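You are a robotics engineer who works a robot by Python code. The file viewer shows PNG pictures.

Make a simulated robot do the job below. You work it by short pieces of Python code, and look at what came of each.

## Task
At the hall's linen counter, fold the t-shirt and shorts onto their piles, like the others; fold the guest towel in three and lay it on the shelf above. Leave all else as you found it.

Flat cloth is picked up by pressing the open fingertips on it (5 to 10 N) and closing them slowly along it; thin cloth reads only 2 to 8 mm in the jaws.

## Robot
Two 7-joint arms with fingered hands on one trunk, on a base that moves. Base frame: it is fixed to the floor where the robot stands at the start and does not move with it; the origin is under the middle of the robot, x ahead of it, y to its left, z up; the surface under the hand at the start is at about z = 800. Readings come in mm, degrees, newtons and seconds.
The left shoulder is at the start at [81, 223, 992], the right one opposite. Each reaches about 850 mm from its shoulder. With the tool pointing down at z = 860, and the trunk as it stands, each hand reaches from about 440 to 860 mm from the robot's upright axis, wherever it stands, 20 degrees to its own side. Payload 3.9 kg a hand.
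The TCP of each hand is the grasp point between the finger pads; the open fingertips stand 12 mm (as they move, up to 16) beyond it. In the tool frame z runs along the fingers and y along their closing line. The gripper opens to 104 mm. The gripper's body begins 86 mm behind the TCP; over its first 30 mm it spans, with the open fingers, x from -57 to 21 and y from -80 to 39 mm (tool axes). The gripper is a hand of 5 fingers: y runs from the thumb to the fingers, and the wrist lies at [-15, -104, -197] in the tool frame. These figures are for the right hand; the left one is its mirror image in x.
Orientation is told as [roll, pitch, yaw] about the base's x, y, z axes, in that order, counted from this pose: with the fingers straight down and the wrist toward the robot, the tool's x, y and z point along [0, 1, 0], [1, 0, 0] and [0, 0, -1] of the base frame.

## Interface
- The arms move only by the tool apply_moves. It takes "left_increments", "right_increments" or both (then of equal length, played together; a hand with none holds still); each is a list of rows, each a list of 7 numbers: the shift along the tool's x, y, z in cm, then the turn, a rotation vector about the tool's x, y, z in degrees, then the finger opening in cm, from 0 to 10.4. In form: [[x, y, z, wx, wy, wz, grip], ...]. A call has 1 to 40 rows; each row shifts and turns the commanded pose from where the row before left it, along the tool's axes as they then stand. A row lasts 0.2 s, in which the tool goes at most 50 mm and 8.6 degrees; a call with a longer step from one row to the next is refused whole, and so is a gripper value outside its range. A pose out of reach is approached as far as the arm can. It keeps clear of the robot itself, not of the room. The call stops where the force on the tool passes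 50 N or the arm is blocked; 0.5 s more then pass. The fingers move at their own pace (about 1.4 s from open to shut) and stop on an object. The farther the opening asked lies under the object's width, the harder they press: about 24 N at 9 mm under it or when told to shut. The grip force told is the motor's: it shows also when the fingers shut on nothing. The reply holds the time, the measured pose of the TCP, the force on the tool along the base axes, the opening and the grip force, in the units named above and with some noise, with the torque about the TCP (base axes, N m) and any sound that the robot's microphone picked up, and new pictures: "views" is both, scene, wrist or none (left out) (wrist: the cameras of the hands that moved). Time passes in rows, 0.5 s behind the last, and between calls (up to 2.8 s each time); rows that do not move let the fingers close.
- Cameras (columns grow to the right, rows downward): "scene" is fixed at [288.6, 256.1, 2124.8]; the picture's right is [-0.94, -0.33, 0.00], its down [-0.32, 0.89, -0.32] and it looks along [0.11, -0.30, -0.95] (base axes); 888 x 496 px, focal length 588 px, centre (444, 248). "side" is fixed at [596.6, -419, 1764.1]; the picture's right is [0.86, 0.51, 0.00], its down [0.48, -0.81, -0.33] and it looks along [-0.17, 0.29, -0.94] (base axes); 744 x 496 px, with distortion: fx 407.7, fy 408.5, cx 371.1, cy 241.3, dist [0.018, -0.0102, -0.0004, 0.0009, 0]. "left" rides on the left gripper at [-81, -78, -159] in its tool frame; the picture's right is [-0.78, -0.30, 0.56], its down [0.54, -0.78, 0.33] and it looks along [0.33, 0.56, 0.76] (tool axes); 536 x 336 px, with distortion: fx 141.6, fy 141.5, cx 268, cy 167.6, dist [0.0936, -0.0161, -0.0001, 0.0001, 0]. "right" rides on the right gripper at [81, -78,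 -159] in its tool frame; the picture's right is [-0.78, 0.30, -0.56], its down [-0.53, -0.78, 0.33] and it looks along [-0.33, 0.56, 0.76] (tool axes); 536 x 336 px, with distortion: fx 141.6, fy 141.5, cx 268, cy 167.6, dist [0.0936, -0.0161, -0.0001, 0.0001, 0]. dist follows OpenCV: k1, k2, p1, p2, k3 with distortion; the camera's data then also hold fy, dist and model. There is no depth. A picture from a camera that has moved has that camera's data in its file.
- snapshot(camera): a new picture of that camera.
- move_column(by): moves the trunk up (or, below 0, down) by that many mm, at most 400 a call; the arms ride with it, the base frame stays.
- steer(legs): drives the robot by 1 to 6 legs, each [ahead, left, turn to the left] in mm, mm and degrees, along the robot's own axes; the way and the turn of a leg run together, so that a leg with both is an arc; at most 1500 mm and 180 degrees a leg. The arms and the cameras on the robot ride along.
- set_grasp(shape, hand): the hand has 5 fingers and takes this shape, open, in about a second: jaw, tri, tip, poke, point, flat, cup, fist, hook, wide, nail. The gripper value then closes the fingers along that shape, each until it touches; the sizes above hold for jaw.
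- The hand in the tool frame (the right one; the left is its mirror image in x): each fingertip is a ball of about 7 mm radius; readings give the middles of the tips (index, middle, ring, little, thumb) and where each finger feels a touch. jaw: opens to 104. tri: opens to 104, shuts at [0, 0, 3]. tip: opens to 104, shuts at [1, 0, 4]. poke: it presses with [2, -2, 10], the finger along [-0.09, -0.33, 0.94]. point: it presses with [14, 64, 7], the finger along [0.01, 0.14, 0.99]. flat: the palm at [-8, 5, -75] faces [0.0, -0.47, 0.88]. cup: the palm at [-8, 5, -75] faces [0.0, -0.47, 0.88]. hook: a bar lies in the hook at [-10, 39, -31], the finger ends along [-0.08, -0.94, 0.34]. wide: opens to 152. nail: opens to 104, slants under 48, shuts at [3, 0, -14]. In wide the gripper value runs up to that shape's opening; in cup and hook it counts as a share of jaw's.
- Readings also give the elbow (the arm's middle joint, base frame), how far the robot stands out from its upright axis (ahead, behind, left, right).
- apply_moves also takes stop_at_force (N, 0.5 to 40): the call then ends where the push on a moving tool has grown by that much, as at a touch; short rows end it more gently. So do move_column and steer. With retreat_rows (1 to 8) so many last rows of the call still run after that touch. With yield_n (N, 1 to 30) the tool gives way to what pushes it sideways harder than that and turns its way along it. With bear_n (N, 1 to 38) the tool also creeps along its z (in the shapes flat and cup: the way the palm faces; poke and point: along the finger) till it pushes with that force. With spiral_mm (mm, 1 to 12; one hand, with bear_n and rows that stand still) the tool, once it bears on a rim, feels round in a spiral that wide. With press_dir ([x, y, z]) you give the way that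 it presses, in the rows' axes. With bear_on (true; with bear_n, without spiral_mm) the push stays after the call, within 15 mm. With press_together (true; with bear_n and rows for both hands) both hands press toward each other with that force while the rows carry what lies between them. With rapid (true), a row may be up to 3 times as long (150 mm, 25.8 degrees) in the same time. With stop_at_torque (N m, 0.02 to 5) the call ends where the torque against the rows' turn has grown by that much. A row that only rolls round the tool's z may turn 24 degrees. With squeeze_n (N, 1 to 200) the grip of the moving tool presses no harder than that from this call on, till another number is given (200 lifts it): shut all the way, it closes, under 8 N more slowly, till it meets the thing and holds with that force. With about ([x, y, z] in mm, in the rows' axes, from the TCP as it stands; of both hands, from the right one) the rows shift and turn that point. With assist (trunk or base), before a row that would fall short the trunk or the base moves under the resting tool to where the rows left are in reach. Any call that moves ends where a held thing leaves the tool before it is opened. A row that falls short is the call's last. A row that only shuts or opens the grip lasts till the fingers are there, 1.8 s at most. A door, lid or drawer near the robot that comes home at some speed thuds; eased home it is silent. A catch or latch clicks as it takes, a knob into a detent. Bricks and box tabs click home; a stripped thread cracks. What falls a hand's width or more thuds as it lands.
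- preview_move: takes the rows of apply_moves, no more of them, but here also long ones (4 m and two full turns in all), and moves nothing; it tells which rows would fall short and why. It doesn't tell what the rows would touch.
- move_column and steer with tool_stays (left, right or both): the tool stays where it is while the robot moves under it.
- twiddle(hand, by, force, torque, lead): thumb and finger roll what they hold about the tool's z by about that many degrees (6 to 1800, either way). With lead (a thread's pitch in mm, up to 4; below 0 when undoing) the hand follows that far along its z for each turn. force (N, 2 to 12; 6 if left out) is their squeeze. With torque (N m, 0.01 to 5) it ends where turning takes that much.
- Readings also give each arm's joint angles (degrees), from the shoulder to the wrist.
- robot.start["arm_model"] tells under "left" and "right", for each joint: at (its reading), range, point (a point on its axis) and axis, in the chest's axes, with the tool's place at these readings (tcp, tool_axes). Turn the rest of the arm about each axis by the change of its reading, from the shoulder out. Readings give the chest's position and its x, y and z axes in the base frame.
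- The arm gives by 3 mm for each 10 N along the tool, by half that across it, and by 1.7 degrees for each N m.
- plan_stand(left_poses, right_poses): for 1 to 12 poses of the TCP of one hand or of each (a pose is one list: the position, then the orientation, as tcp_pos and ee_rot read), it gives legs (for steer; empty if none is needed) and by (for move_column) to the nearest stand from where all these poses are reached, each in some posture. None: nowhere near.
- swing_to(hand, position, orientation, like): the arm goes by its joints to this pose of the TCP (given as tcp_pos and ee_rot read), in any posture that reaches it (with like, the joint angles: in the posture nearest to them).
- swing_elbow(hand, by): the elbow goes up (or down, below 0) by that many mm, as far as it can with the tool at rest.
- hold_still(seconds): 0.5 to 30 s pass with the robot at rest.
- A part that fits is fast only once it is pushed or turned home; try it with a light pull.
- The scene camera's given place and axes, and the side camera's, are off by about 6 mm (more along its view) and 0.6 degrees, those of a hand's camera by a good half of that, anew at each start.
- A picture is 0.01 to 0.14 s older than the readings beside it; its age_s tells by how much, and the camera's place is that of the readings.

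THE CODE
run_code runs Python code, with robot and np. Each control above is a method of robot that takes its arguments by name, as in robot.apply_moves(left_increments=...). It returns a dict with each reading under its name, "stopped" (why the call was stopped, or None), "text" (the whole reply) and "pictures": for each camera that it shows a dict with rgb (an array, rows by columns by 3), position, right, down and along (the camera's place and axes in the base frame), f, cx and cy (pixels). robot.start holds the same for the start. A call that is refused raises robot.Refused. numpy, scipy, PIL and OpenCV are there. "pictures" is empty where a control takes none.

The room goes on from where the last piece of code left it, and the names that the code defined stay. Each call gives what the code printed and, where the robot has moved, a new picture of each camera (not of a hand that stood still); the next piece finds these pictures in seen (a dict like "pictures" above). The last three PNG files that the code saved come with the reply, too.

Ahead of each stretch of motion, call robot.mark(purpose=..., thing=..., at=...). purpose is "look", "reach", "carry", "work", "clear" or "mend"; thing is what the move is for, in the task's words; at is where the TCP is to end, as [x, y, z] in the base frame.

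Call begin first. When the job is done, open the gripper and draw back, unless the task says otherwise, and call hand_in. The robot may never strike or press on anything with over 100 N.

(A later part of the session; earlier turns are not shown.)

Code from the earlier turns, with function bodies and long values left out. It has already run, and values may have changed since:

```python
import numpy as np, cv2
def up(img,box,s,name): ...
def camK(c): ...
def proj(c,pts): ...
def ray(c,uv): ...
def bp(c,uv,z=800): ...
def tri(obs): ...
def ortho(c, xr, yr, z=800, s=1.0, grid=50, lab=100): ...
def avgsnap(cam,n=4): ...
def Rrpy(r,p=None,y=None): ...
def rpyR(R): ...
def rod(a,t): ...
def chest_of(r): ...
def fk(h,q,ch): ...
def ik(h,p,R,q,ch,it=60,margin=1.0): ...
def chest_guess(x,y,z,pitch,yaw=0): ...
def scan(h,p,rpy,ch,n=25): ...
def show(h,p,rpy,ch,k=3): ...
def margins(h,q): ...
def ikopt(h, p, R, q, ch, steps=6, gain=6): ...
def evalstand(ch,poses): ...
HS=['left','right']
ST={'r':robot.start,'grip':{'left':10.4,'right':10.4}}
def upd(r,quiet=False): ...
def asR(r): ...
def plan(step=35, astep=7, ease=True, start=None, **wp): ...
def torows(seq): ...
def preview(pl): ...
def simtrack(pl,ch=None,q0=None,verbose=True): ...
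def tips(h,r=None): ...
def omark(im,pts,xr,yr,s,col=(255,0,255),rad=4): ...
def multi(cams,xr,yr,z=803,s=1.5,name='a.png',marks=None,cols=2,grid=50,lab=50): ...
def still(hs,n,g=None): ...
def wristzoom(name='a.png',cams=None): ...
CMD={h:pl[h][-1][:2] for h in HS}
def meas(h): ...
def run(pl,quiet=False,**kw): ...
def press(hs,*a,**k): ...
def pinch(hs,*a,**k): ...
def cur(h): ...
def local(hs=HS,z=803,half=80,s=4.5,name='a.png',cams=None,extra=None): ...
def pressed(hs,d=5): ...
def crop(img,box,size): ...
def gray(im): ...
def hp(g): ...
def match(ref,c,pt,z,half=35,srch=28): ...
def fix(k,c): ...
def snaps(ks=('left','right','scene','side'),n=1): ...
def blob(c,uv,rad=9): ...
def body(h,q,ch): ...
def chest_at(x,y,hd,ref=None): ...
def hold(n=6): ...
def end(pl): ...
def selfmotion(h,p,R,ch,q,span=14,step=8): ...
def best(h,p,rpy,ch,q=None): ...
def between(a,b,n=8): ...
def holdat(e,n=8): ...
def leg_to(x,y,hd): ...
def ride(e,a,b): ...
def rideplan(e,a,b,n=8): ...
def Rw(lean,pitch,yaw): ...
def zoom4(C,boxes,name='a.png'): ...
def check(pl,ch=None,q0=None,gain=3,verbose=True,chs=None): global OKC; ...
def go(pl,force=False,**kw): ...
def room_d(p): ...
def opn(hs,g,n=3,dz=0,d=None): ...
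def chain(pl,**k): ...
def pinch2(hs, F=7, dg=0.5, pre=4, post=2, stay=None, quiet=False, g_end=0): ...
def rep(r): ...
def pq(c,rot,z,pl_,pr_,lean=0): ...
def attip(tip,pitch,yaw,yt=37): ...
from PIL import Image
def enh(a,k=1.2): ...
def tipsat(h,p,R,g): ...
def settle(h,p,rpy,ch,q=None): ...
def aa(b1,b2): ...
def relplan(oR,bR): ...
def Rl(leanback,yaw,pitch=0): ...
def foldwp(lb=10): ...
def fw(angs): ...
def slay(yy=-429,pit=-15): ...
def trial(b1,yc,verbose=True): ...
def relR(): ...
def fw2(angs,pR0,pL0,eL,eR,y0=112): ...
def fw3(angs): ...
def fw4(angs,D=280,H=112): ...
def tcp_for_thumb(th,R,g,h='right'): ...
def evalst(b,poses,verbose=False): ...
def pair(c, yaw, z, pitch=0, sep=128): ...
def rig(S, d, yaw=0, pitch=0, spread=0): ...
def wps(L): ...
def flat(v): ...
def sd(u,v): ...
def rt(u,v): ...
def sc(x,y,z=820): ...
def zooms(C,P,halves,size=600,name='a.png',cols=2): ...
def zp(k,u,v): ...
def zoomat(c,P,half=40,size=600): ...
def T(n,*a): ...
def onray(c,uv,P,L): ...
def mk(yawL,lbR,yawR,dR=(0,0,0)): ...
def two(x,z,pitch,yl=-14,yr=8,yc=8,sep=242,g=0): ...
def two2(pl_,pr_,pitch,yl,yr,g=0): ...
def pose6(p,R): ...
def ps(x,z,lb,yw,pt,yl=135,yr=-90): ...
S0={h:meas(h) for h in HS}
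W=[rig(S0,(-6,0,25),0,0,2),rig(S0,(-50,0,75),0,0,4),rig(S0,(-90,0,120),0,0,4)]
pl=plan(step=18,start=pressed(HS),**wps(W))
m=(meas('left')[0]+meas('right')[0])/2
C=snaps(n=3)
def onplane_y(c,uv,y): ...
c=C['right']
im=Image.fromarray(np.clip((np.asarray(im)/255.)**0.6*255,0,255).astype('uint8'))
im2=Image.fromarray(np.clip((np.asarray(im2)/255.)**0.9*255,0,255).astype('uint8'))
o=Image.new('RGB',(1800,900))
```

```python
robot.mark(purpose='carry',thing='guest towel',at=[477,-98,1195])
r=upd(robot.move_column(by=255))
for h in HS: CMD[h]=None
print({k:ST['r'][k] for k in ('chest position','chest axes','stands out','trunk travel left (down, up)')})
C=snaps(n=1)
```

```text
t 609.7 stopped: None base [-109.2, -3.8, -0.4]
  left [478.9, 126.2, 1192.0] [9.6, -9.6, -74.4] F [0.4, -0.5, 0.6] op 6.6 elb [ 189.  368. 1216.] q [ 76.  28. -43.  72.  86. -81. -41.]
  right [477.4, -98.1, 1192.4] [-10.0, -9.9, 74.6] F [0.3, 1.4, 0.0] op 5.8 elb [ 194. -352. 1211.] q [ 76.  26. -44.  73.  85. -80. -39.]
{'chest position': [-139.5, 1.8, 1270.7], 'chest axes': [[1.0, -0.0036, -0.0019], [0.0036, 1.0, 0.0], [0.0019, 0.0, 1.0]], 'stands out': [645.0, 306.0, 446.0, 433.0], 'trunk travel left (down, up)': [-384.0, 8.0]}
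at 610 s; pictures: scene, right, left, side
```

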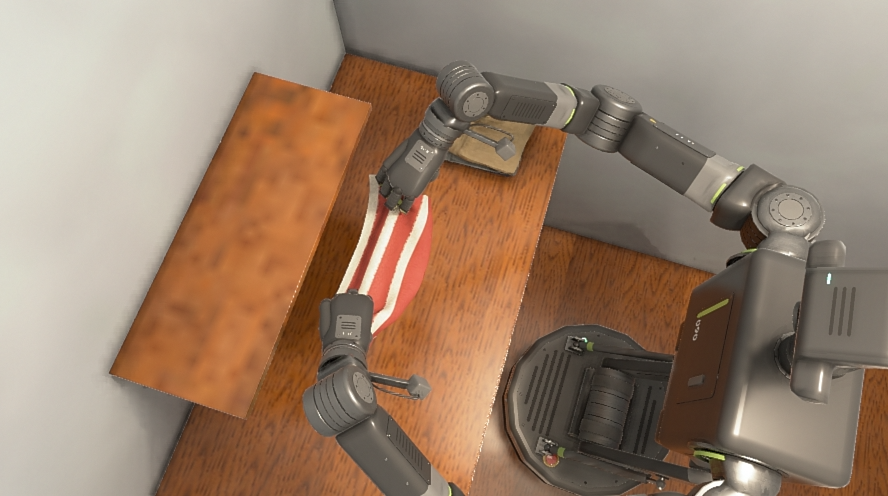

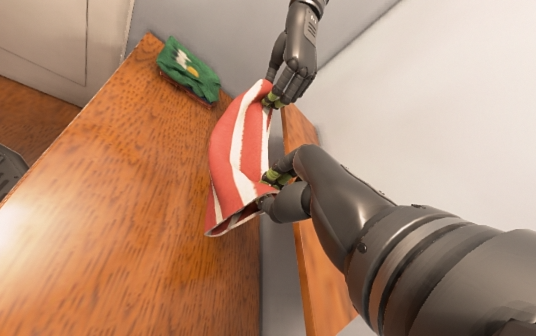

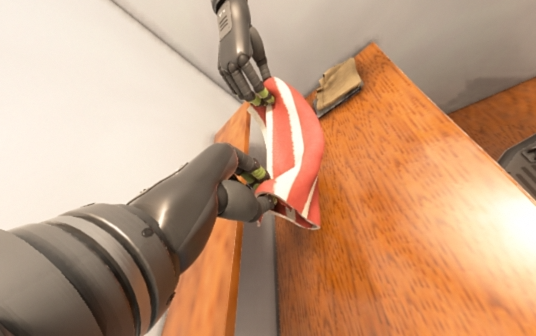

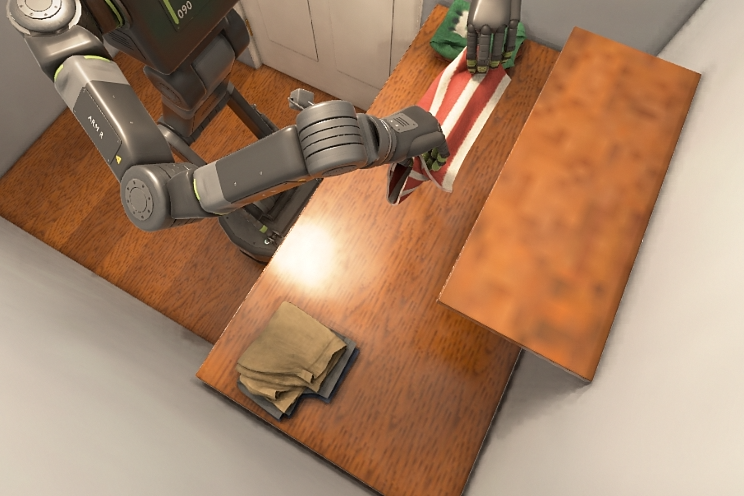

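```python
S1={h:meas(h) for h in HS};m1=(S1['left'][0]+S1['right'][0])/2;print(m1,np.linalg.norm(S1['left'][0]-S1['right'][0]))
def atw(x,y,z,lean=0,yaw=0,spread=0): return rig(S1,np.array([x,y,z])-m1,yaw,-lean,spread)
pl=plan(step=24,**wps([atw(492,20,1308,8,1)]));Q=check(pl)
b0=ST['r']['robot x, y, heading'];b1=(45,10,0)
E0=end(pl);Q2=check(rideplan(E0,b0,b1,6),chs=between(b0,b1,6),q0=Q);E1=ride(E0,b0,b1);print({h:v[0].round() for h,v in E1.items()})
pl3=plan(start=E1,step=20,**wps([atw(722,32,1302,11,2),atw(722,32,1240,5,2),atw(720,32,1180,2,2)]));check(pl3,ch=chest_at(*b1),q0=Q2)
for y in (-130,30,190):
    print(y,'shelf edge',round(598+(327-y)*23/593))
```

```text
[ 478.15   14.05 1192.2 ] 224.30537220494745
left err 0 margin 35(j6)  | elb [ 193.  372. 1299.] q [ 93.  29. -52.  66.  94. -79. -42.]
right err 0 margin 36(j6)  | elb [ 201. -345. 1301.] q [ 94.  25. -53.  64.  93. -78. -42.]
  arm-arm 131 at row 1 of 7 OK
left err 0 margin 37(j6)  | elb [ 339.  395. 1310.] q [ 96.  31. -58.  66.  99. -76. -42.]
right err 0 margin 38(j6)  | elb [ 353. -337. 1313.] q [ 96.  26. -59.  64.  98. -75. -43.]
  arm-arm 131 at row 3 of 6 OK
{'left': array([ 644.,  150., 1308.]), 'right': array([ 648.,  -74., 1308.])}
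left err 0 margin 35(j4) shelf 32(b2 r11) | elb [ 367.  335. 1277.] q [ 90.  20. -64.  40. 102. -70. -60.]
right err 0 margin 26(j4) shelf 32(b2 r11) | elb [ 377. -267. 1284.] q [ 91.  14. -63.  32. 103. -72. -66.]
  arm-arm 131 at row 8 of 12 OK
-130 shelf edge 616
30 shelf edge 610
190 shelf edge 603
at 610 s; pictures: none, as the robot has not moved
```

```python
robot.mark(purpose='carry',thing='guest towel',at=[724,-80,1300])
r=go(pl)
if r:
    r=upd(robot.steer(legs=[leg_to(45,10,0)]))
    for h in HS: CMD[h]=None
    print(r['text'][-300:])
    if not r['stopped']:
        pl=plan(step=22,**wps([atw(722,32,1300,9,2)]));r=go(pl)
C=snaps(n=1)
o=Image.new('RGB',(1200,600));m=(meas('left')[0]+meas('right')[0])/2
o.paste(zoomat(C['left'],meas('left')[0]*.6+m*.4,100,600)[0],(0,0));o.paste(zoomat(C['right'],meas('right')[0]*.6+m*.4,100,600)[0],(600,0));o.save('b.png')
```

```text
left err 0 margin 35(j6)  | elb [ 193.  372. 1299.] q [ 93.  29. -52.  66.  94. -79. -42.]
right err 0 margin 36(j6)  | elb [ 201. -345. 1301.] q [ 94.  25. -53.  64.  93. -78. -42.]
  arm-arm 131 at row 1 of 7 OK
preview 7 rows: every row is in reach
t 612.0 stopped: None base [-109.2, -3.8, -0.4]
  left [491.2, 130.3, 1307.9] [17.7, -11.6, -74.8] F [0.2, -0.1, -0.7] op 6.6 elb [ 201.  351. 1277.] q [ 88.  26. -41.  66.  85. -85. -42.]
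  right [493.3, -91.4, 1308.4] [-17.8, -11.8, 76.9] F [0.6, 0.1, 0.0] op 5.8 elb [ 208. -329. 1279.] q [ 89.  21. -42.  64.  84. -84. -42.]
t 614.4 stopped: None base [41.4, 17.1, 0.0]
  left [641.1, 148.0, 1309.4] [17.7, -11.6, -74.6] F [-0.1, 0.0, -0.9] op 6.6 elb [ 352.  369. 1280.] q [ 88.  26. -41.  67.  85. -85. -42.]
  right [646.0, -73.9, 1308.4] [-17.7, -11.9, 77.3] F [-0.6, 0.7, 0.2] op 5.8 elb [ 362. -313. 1280.] q [ 89.  21. -42.  64.  84. -84. -42.]
]
right_elbow: [362.3, -313.2, 1279.8]
trunk travel left (down, up): [-384.0, 8.0]
robot x, y, heading: [41.4, 17.1, 0.0]
stands out: [652.0, 307.0, 431.0, 407.0]
chest position: [11.9, 15.3, 1271.3]
chest axes: [[1.0, 0.0023, -0.0016], [-0.0023, 1.0, -0.0001], [0.0016, 0.0001, 1.0]]
stops so far: 1
left err 0 margin 31(j4)  | elb [ 366.  309. 1330.] q [ 99.  15. -50.  33.  90. -78. -61.]
right err 0 margin 19(j4)  | elb [ 369. -238. 1348.] q [102.   8. -49.  21.  92. -78. -69.]
  arm-arm 129 at row 0 of 6 OK
preview 6 rows: every row is in reach
t 617.2 stopped: None base [41.4, 17.1, 0.0]
  left [719.2, 143.6, 1297.4] [18.2, -11.9, -73.8] F [0.1, -0.6, -0.8] op 7.5 elb [ 369.  304. 1321.] q [ 96.  14. -42.  34.  82. -80. -60.]
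  right [723.6, -79.7, 1301.1] [-18.9, -12.4, 78.5] F [0.3, -0.2, 0.3] op 5.8 elb [ 372. -241. 1336.] q [ 99.   8. -41.  25.  83. -80. -67.]
at 617 s; pictures: scene, right, left, side, b.png
```

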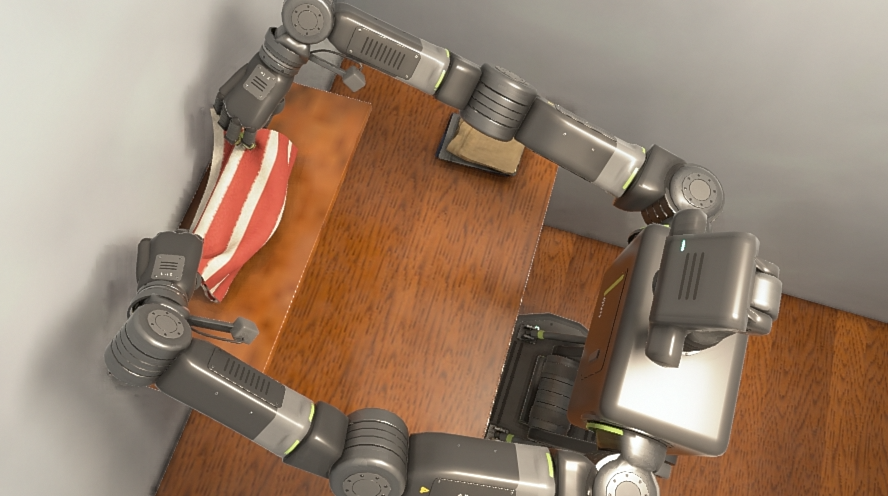

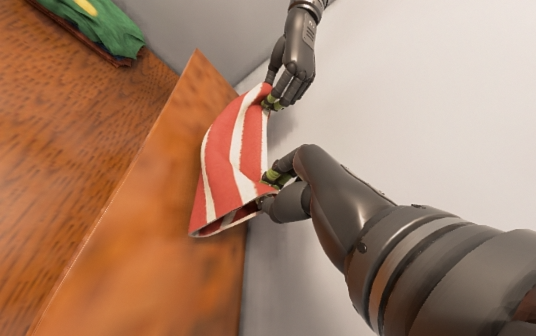

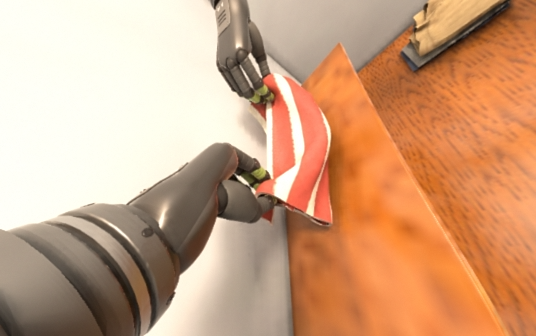

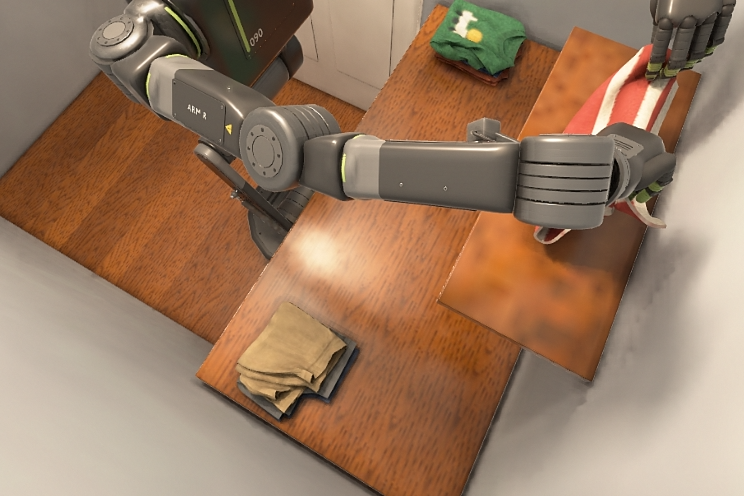

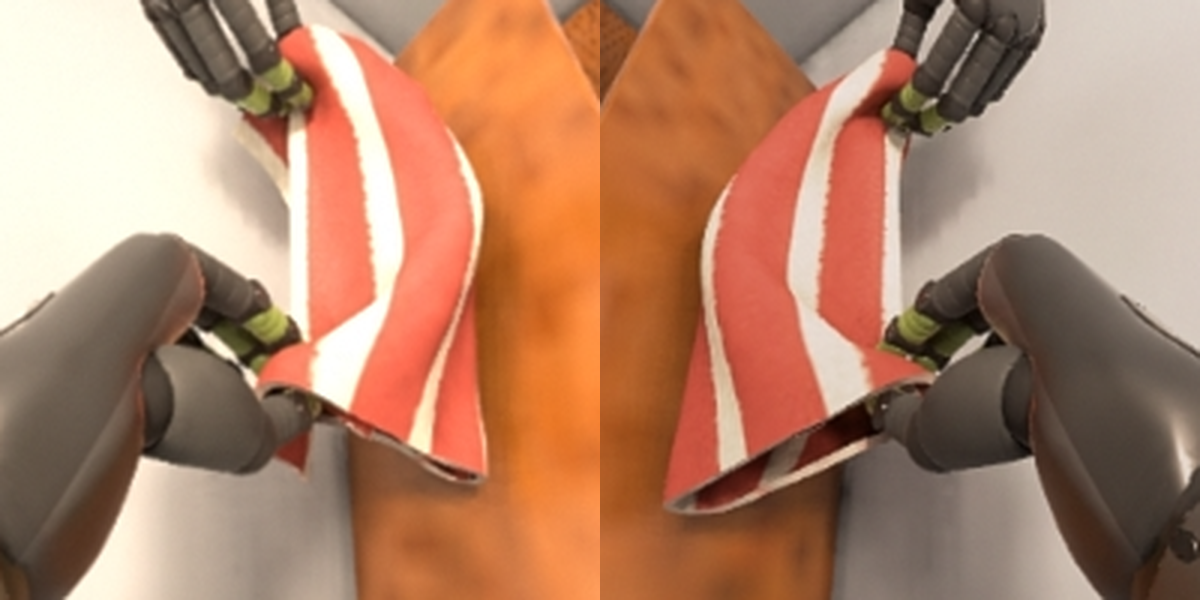

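```python
C=snaps(n=3)
o=Image.new('RGB',(1500,1350))
o.paste(Image.fromarray(C['scene']['rgb']).crop((140,90,320,315)).resize((600,750),Image.LANCZOS),(0,0))
o.paste(Image.fromarray(C['side']['rgb']).crop((510,30,720,260)).resize((685,750),Image.LANCZOS),(610,0))
o.paste(Image.fromarray(C['left']['rgb']).crop((245,160,345,240)).resize((750,600),Image.LANCZOS),(0,750))
o.paste(Image.fromarray(C['right']['rgb']).crop((180,170,280,250)).resize((750,600),Image.LANCZOS),(750,750))
o.save('a.png')
```

```text
at 617 s; pictures: a.png
```

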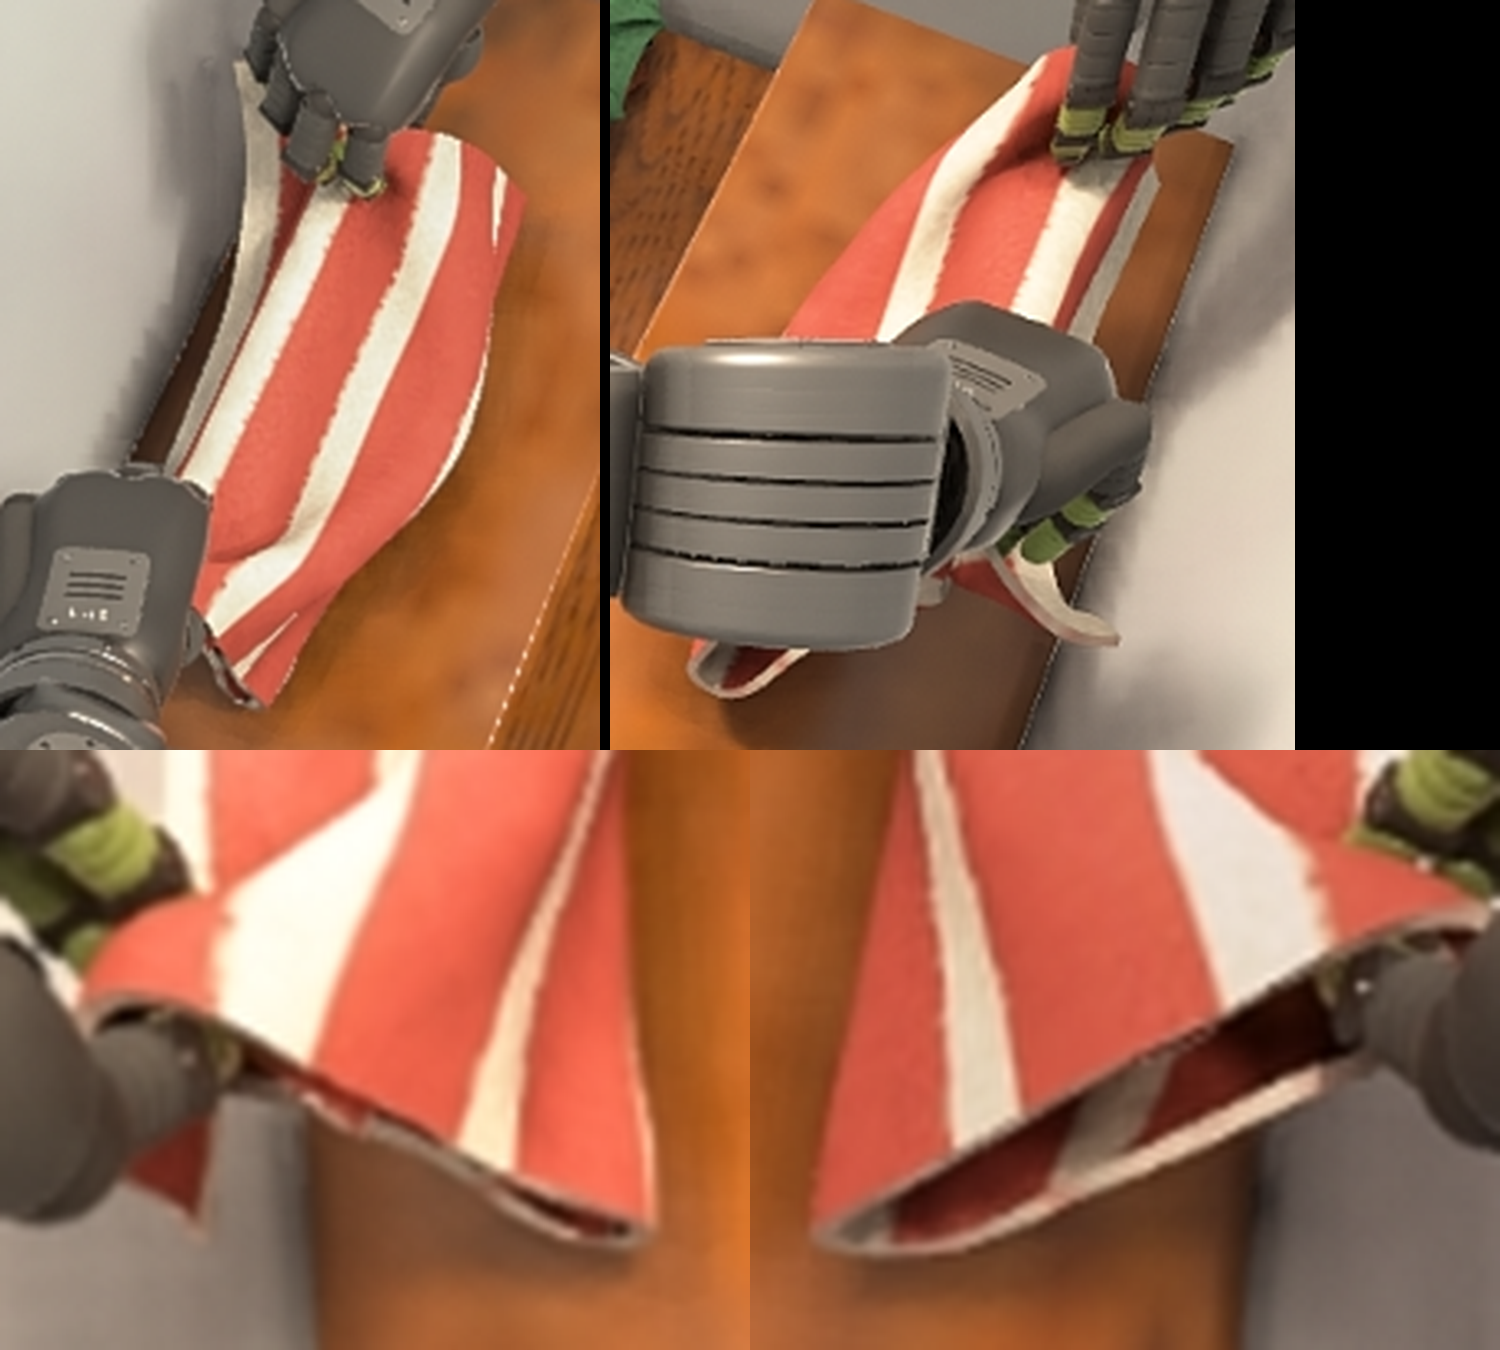

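```python
print('R bottom',tri([(C['side'],(510+112*210/685-.5,30+695*230/750-.5)),(C['right'],(180+100*100/750-.5,170+500*80/600-.5))]))
print('L bottom',tri([(C['scene'],(140+262*.3-.5,90+705*.3-.5)),(C['left'],(245+625*100/750-.5,160+495*80/600-.5))]))
print('L hem',bp(C['left'],(245+200*100/750-.5,160+490*80/600-.5),1260),bp(C['left'],(245+200*100/750-.5,160+490*80/600-.5),1240))
print('R hem',tri([(C['side'],(510+508*210/685-.5,30+640*230/750-.5)),(C['scene'],(140+237*.3-.5,90+60*.3-.5))]))
# shelf back edge and front edge from the cameras
print([np.ravel(bp(C['side'],(510+(u-610)*210/685,30+v*230/750),1159)).round() for u,v in [(1232,145),(1130,445),(1020,745),(815,2),(650,335)]])
```

```text
R bottom (array([ 712.97667565, -120.15329769, 1175.59002533]), [2.2225672333249347, 2.222567233324696])
L bottom (array([ 684.78303459,  179.43944978, 1232.64373555]), [0.167821270060615, 0.16782127006065284])
L hem [ 766.5061504   174.91852774 1260.        ] [ 794.01920272  170.36361871 1240.        ]
R hem (array([ 803.39593469,  -94.30168863, 1307.6088904 ]), [0.611514628793334, 0.6115146287931316])
[array([ 835.,  335., 1159.]), array([ 844.,  121., 1159.]), array([ 849.,  -62., 1159.]), array([ 598.,  315., 1159.]), array([ 608.,   58., 1159.])]
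at 617 s; pictures: none, as the robot has not moved
```

```python
robot.mark(purpose='carry',thing='guest towel',at=[722,-80,1180])
pl=plan(step=12,**wps([atw(720,32,1278,4,2),atw(719,32,1240,0,2)]));r=go(pl)
C=snaps(n=2)
def view4(name='a.png'):
    o=Image.new('RGB',(1400,1200))
    o.paste(Image.fromarray(C['scene']['rgb']).crop((140,90,350,350)).resize((525,650),Image.LANCZOS),(0,0))
    o.paste(Image.fromarray(C['side']['rgb']).crop((480,30,720,290)).resize((600,650),Image.LANCZOS),(535,0))
    o.paste(Image.fromarray(C['left']['rgb']).crop((220,140,360,250)).resize((700,550),Image.LANCZOS),(0,650))
    o.paste(Image.fromarray(C['right']['rgb']).crop((170,150,310,260)).resize((700,550),Image.LANCZOS),(700,650))
    o.save(name)
view4()
```

```text
left err 0 margin 23(j4)  | elb [ 373.  293. 1316.] q [ 96.  12. -50.  25.  91. -81. -62.]
right err 3 margin 5(j4)  | elb [ 373. -208. 1346.] q [101.   3. -44.   7.  86. -82. -74.]
  arm-arm 131 at row 0 of 8 OK
preview 8 rows: right hand would fall short: row 7 (row 7: the arm is stretched; short by 7.0 mm and 1.0 degrees; no clear posture reaches the last pose from here; it does with the base 100.0 mm ahead and 0.0 to the left; it does with the tool turned by [-3.0, -14.0, -3.0] degrees about the base axes; with assist the robot looks for a place from which the rows are in reach)
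not run
at 617 s; pictures: scene, side, a.png
```

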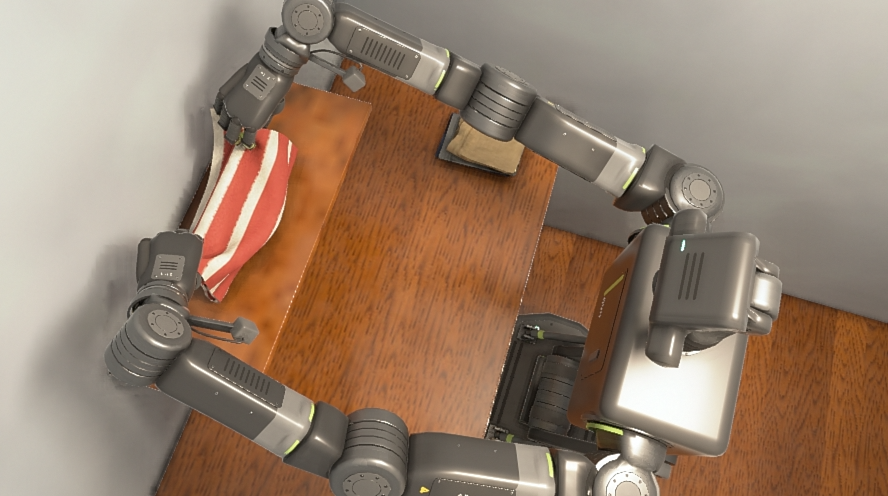

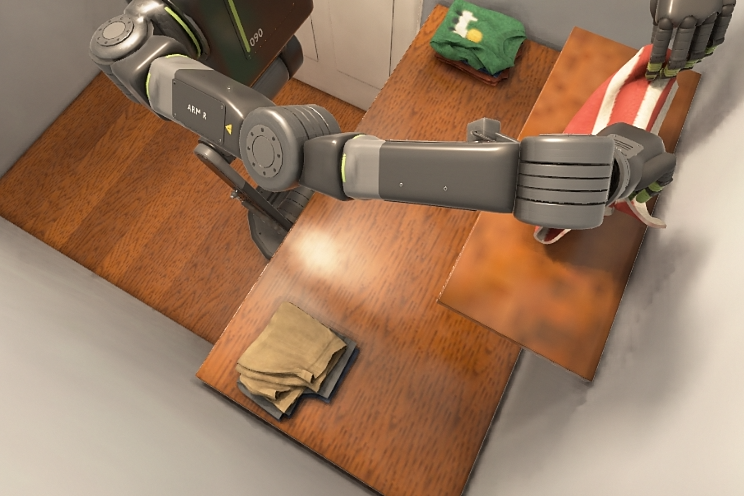

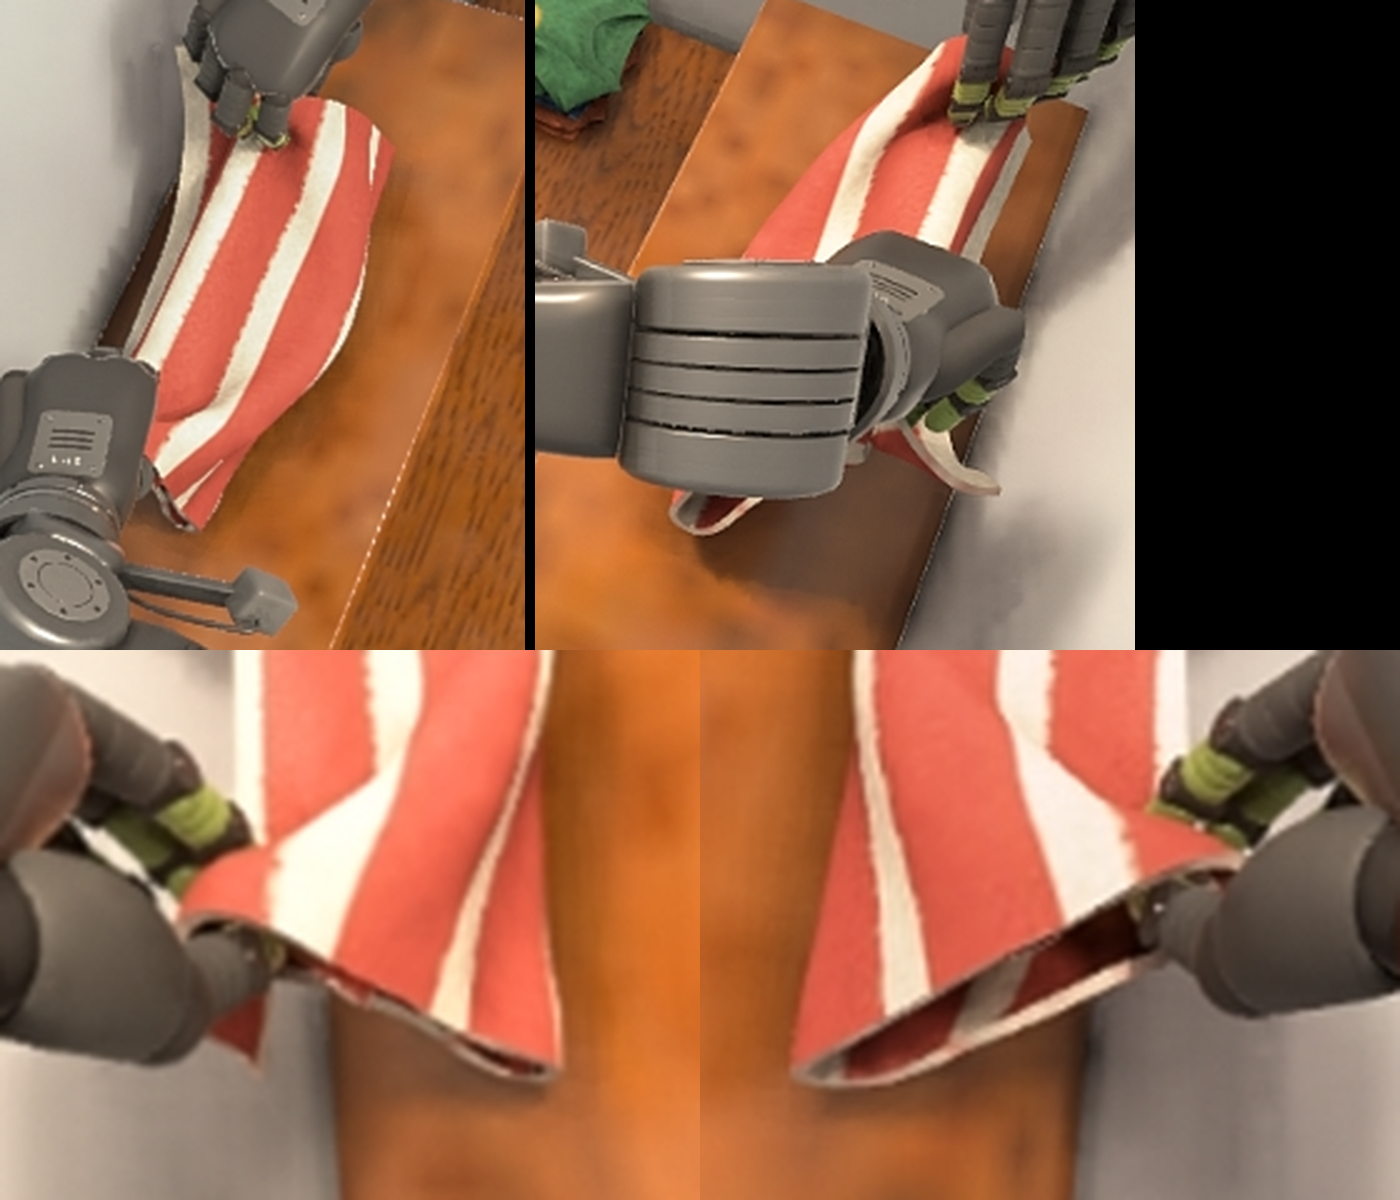

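```python
pl=plan(step=12,**wps([atw(719,32,1276,7,2),atw(718,32,1240,5,2)]));r=go(pl)
C=snaps(n=2);view4()
```

```text
left err 0 margin 33(j4)  | elb [ 369.  324. 1292.] q [ 92.  17. -51.  39.  91. -77. -58.]
right err 0 margin 23(j4)  | elb [ 376. -257. 1304.] q [ 94.  12. -49.  31.  91. -78. -65.]
  arm-arm 131 at row 0 of 8 OK
preview 8 rows: every row is in reach
t 619.7 stopped: None base [41.4, 17.1, 0.0]
  left [716.0, 144.4, 1240.8] [14.9, -11.0, -73.4] F [0.6, -1.3, -0.5] op 7.5 elb [ 369.  315. 1280.] q [ 89.  16. -41.  40.  82. -80. -58.]
  right [720.3, -80.6, 1237.4] [-15.0, -10.9, 77.5] F [-0.9, 1.4, 0.6] op 5.8 elb [ 373. -253. 1296.] q [ 92.  10. -41.  31.  82. -80. -64.]
at 620 s; pictures: scene, right, left, side, a.png
```

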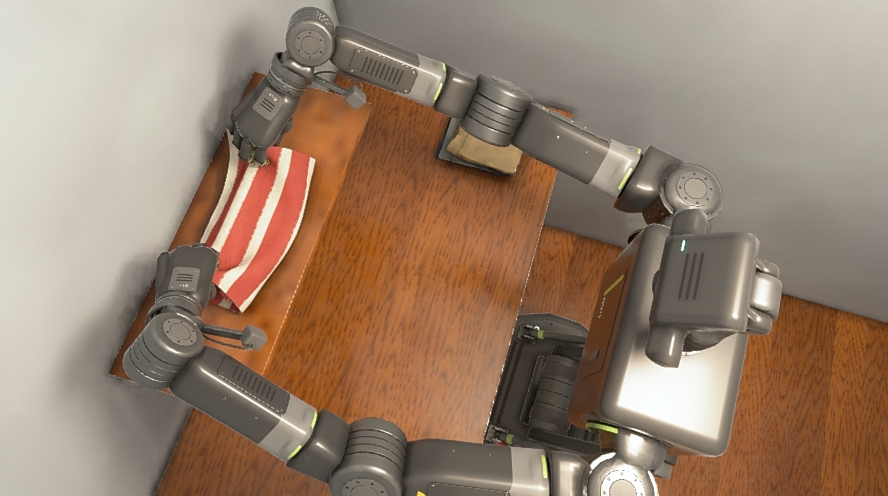

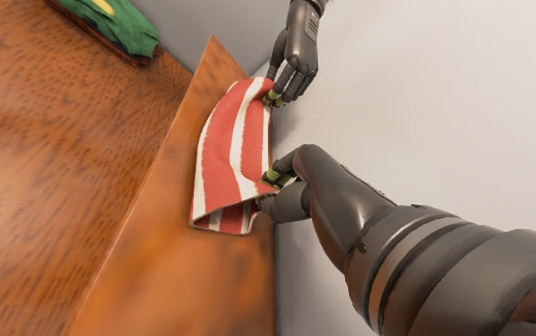

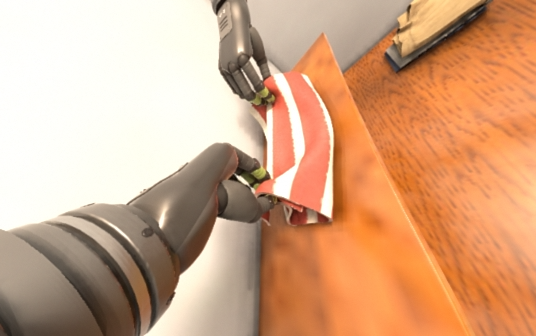

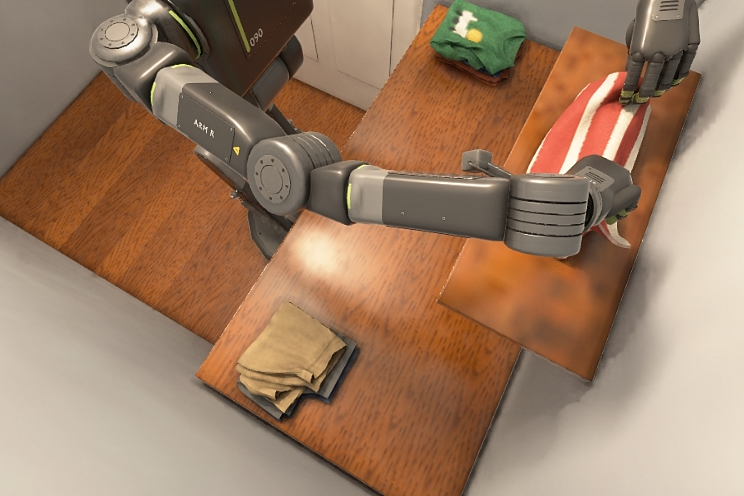

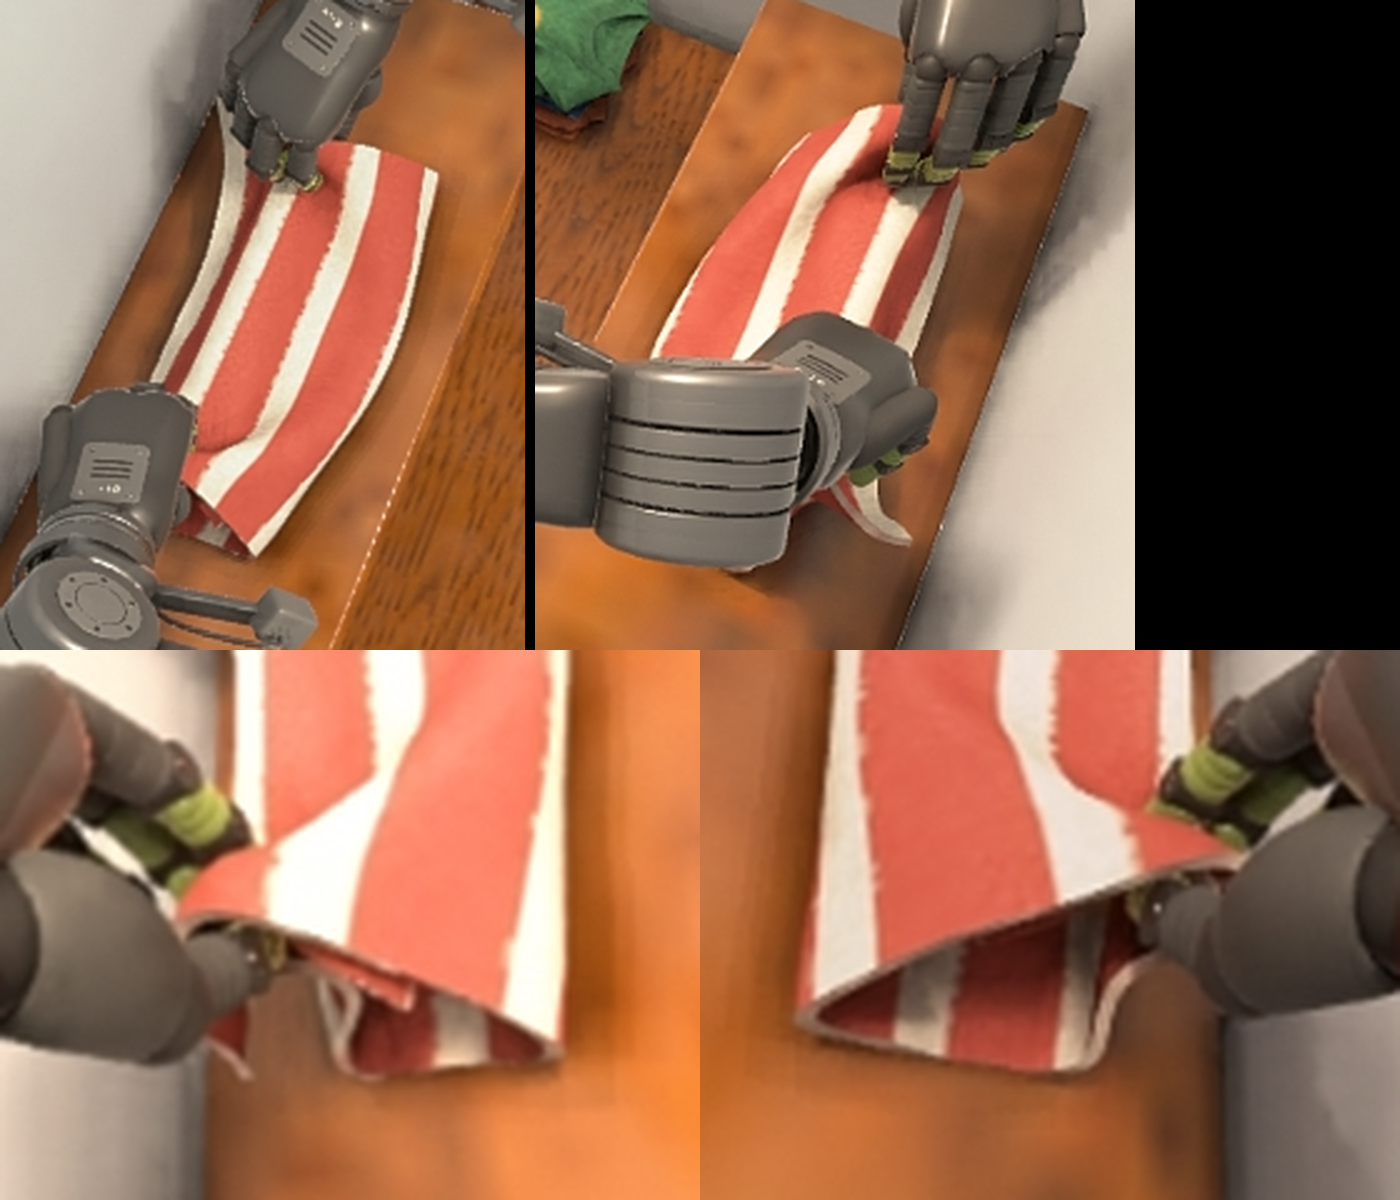

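```python
C=snaps(n=4)
def sideview(c,y,xr=(600,850),zr=(1150,1290),s=3.0):
    X,Z=np.meshgrid(np.arange(xr[0],xr[1],1/s),np.arange(zr[1],zr[0],-1/s))
    P=np.stack([X.ravel(),np.full(X.size,y),Z.ravel()],1);uv=np.asarray(proj(c,P)).reshape(X.shape+(2,)).astype('float32')
    import cv2
    im=cv2.remap(np.asarray(c['rgb']),uv[...,0],uv[...,1],cv2.INTER_CUBIC);im=Image.fromarray(im.astype('uint8'))
    from PIL import ImageDraw
    d=ImageDraw.Draw(im)
    for x in range(xr[0],xr[1],25): d.line([((x-xr[0])*s,0),((x-xr[0])*s,im.size[1])],fill=(0,255,255));d.text(((x-xr[0])*s+2,0),str(x),fill=(255,255,0))
    for z in range(1160,zr[1],25): d.line([(0,(zr[1]-z)*s),(im.size[0],(zr[1]-z)*s)],fill=(0,255,255));d.text((0,(zr[1]-z)*s),str(z),fill=(255,255,0))
    return im
o=Image.new('RGB',(1500,1150))
o.paste(zoomat(C['left'],(715,178,1195),45,720)[0],(0,0));o.paste(zoomat(C['right'],(715,-118,1195),45,720)[0],(750,0))
o.paste(sideview(C['left'],180),(0,725));o.paste(sideview(C['right'],-119),(750,725));o.save('a.png')
for k,pts in (('left',[(560,1050),(380,1078),(350,1068)]),('right',[(805,1025),(1060,1070),(1092,1066)])):
    x0,y0=(220,140) if k=='left' else (170,150);ox=0 if k=='left' else 700
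    print(k,[np.ravel(bp(C[k],(x0+(u-ox)/5-.5,y0+(v-650)/5-.5),1161)).round() for u,v in pts])
```

```text
left [array([ 679.,  171., 1161.]), array([ 743.,  173., 1161.]), array([ 756.,  169., 1161.])]
right [array([ 670., -118., 1161.]), array([ 753., -119., 1161.]), array([ 767., -116., 1161.])]
at 620 s; pictures: a.png
```

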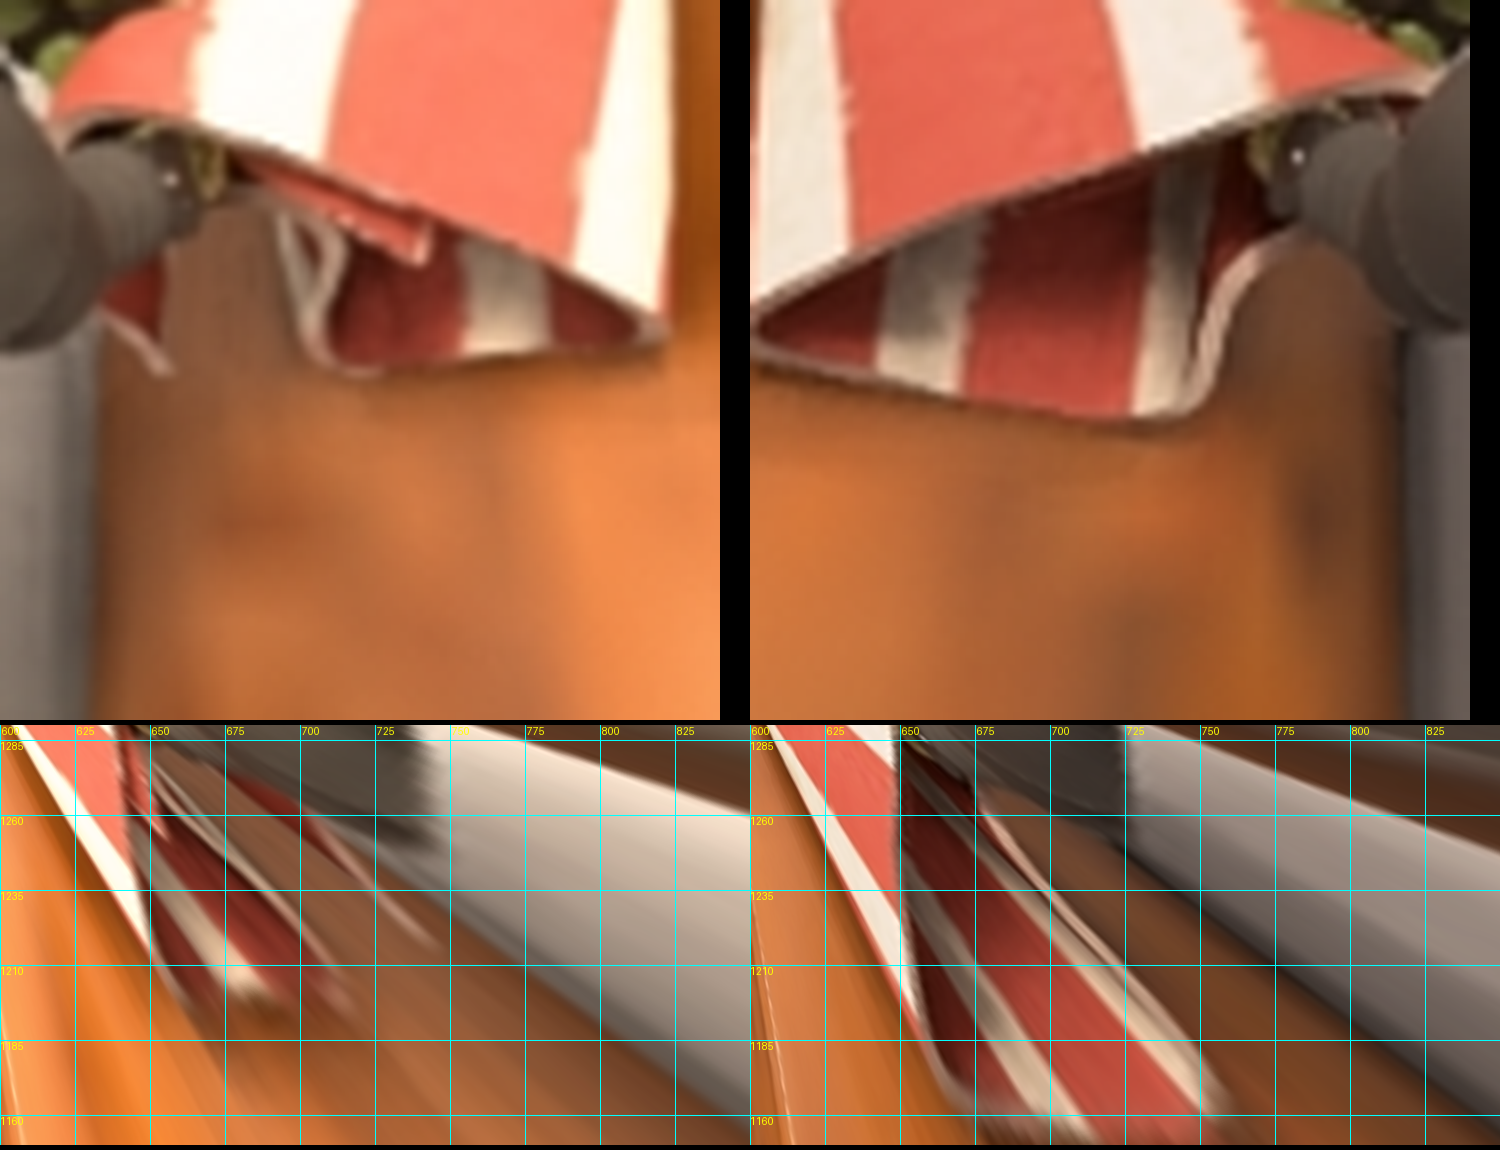

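```python
pl=plan(step=10,**wps([atw(716,32,1210,4,2),atw(714,32,1184,3,2,-2)]));r=go(pl)
C=snaps(n=2);view4()
multi([C['scene'],C['side']],(580,860),(-170,230),z=1172,s=1.6,cols=2,name='b.png')
```

```text
left err 0 margin 36(j6) shelf 36(b2 r7) | elb [ 366.  334. 1256.] q [ 85.  19. -50.  44.  90. -74. -57.]
right err 0 margin 30(j4) shelf 36(b2 r7) | elb [ 375. -270. 1266.] q [ 87.  14. -50.  37.  90. -75. -63.]
  arm-arm 129 at row 7 of 8 OK
preview 8 rows: every row is in reach
t 622.4 stopped: None base [41.4, 17.1, 0.0]
  left [709.8, 143.5, 1185.1] [12.4, -10.6, -72.9] F [0.2, -0.2, 1.4] op 7.6 elb [ 364.  325. 1243.] q [ 82.  17. -41.  45.  81. -78. -57.]
  right [715.9, -79.8, 1185.6] [-12.7, -10.8, 77.2] F [-0.4, -0.6, 0.4] op 5.8 elb [ 375. -261. 1259.] q [ 85.  12. -40.  36.  82. -78. -63.]
at 622 s; pictures: scene, right, left, side, a.png, b.png
```

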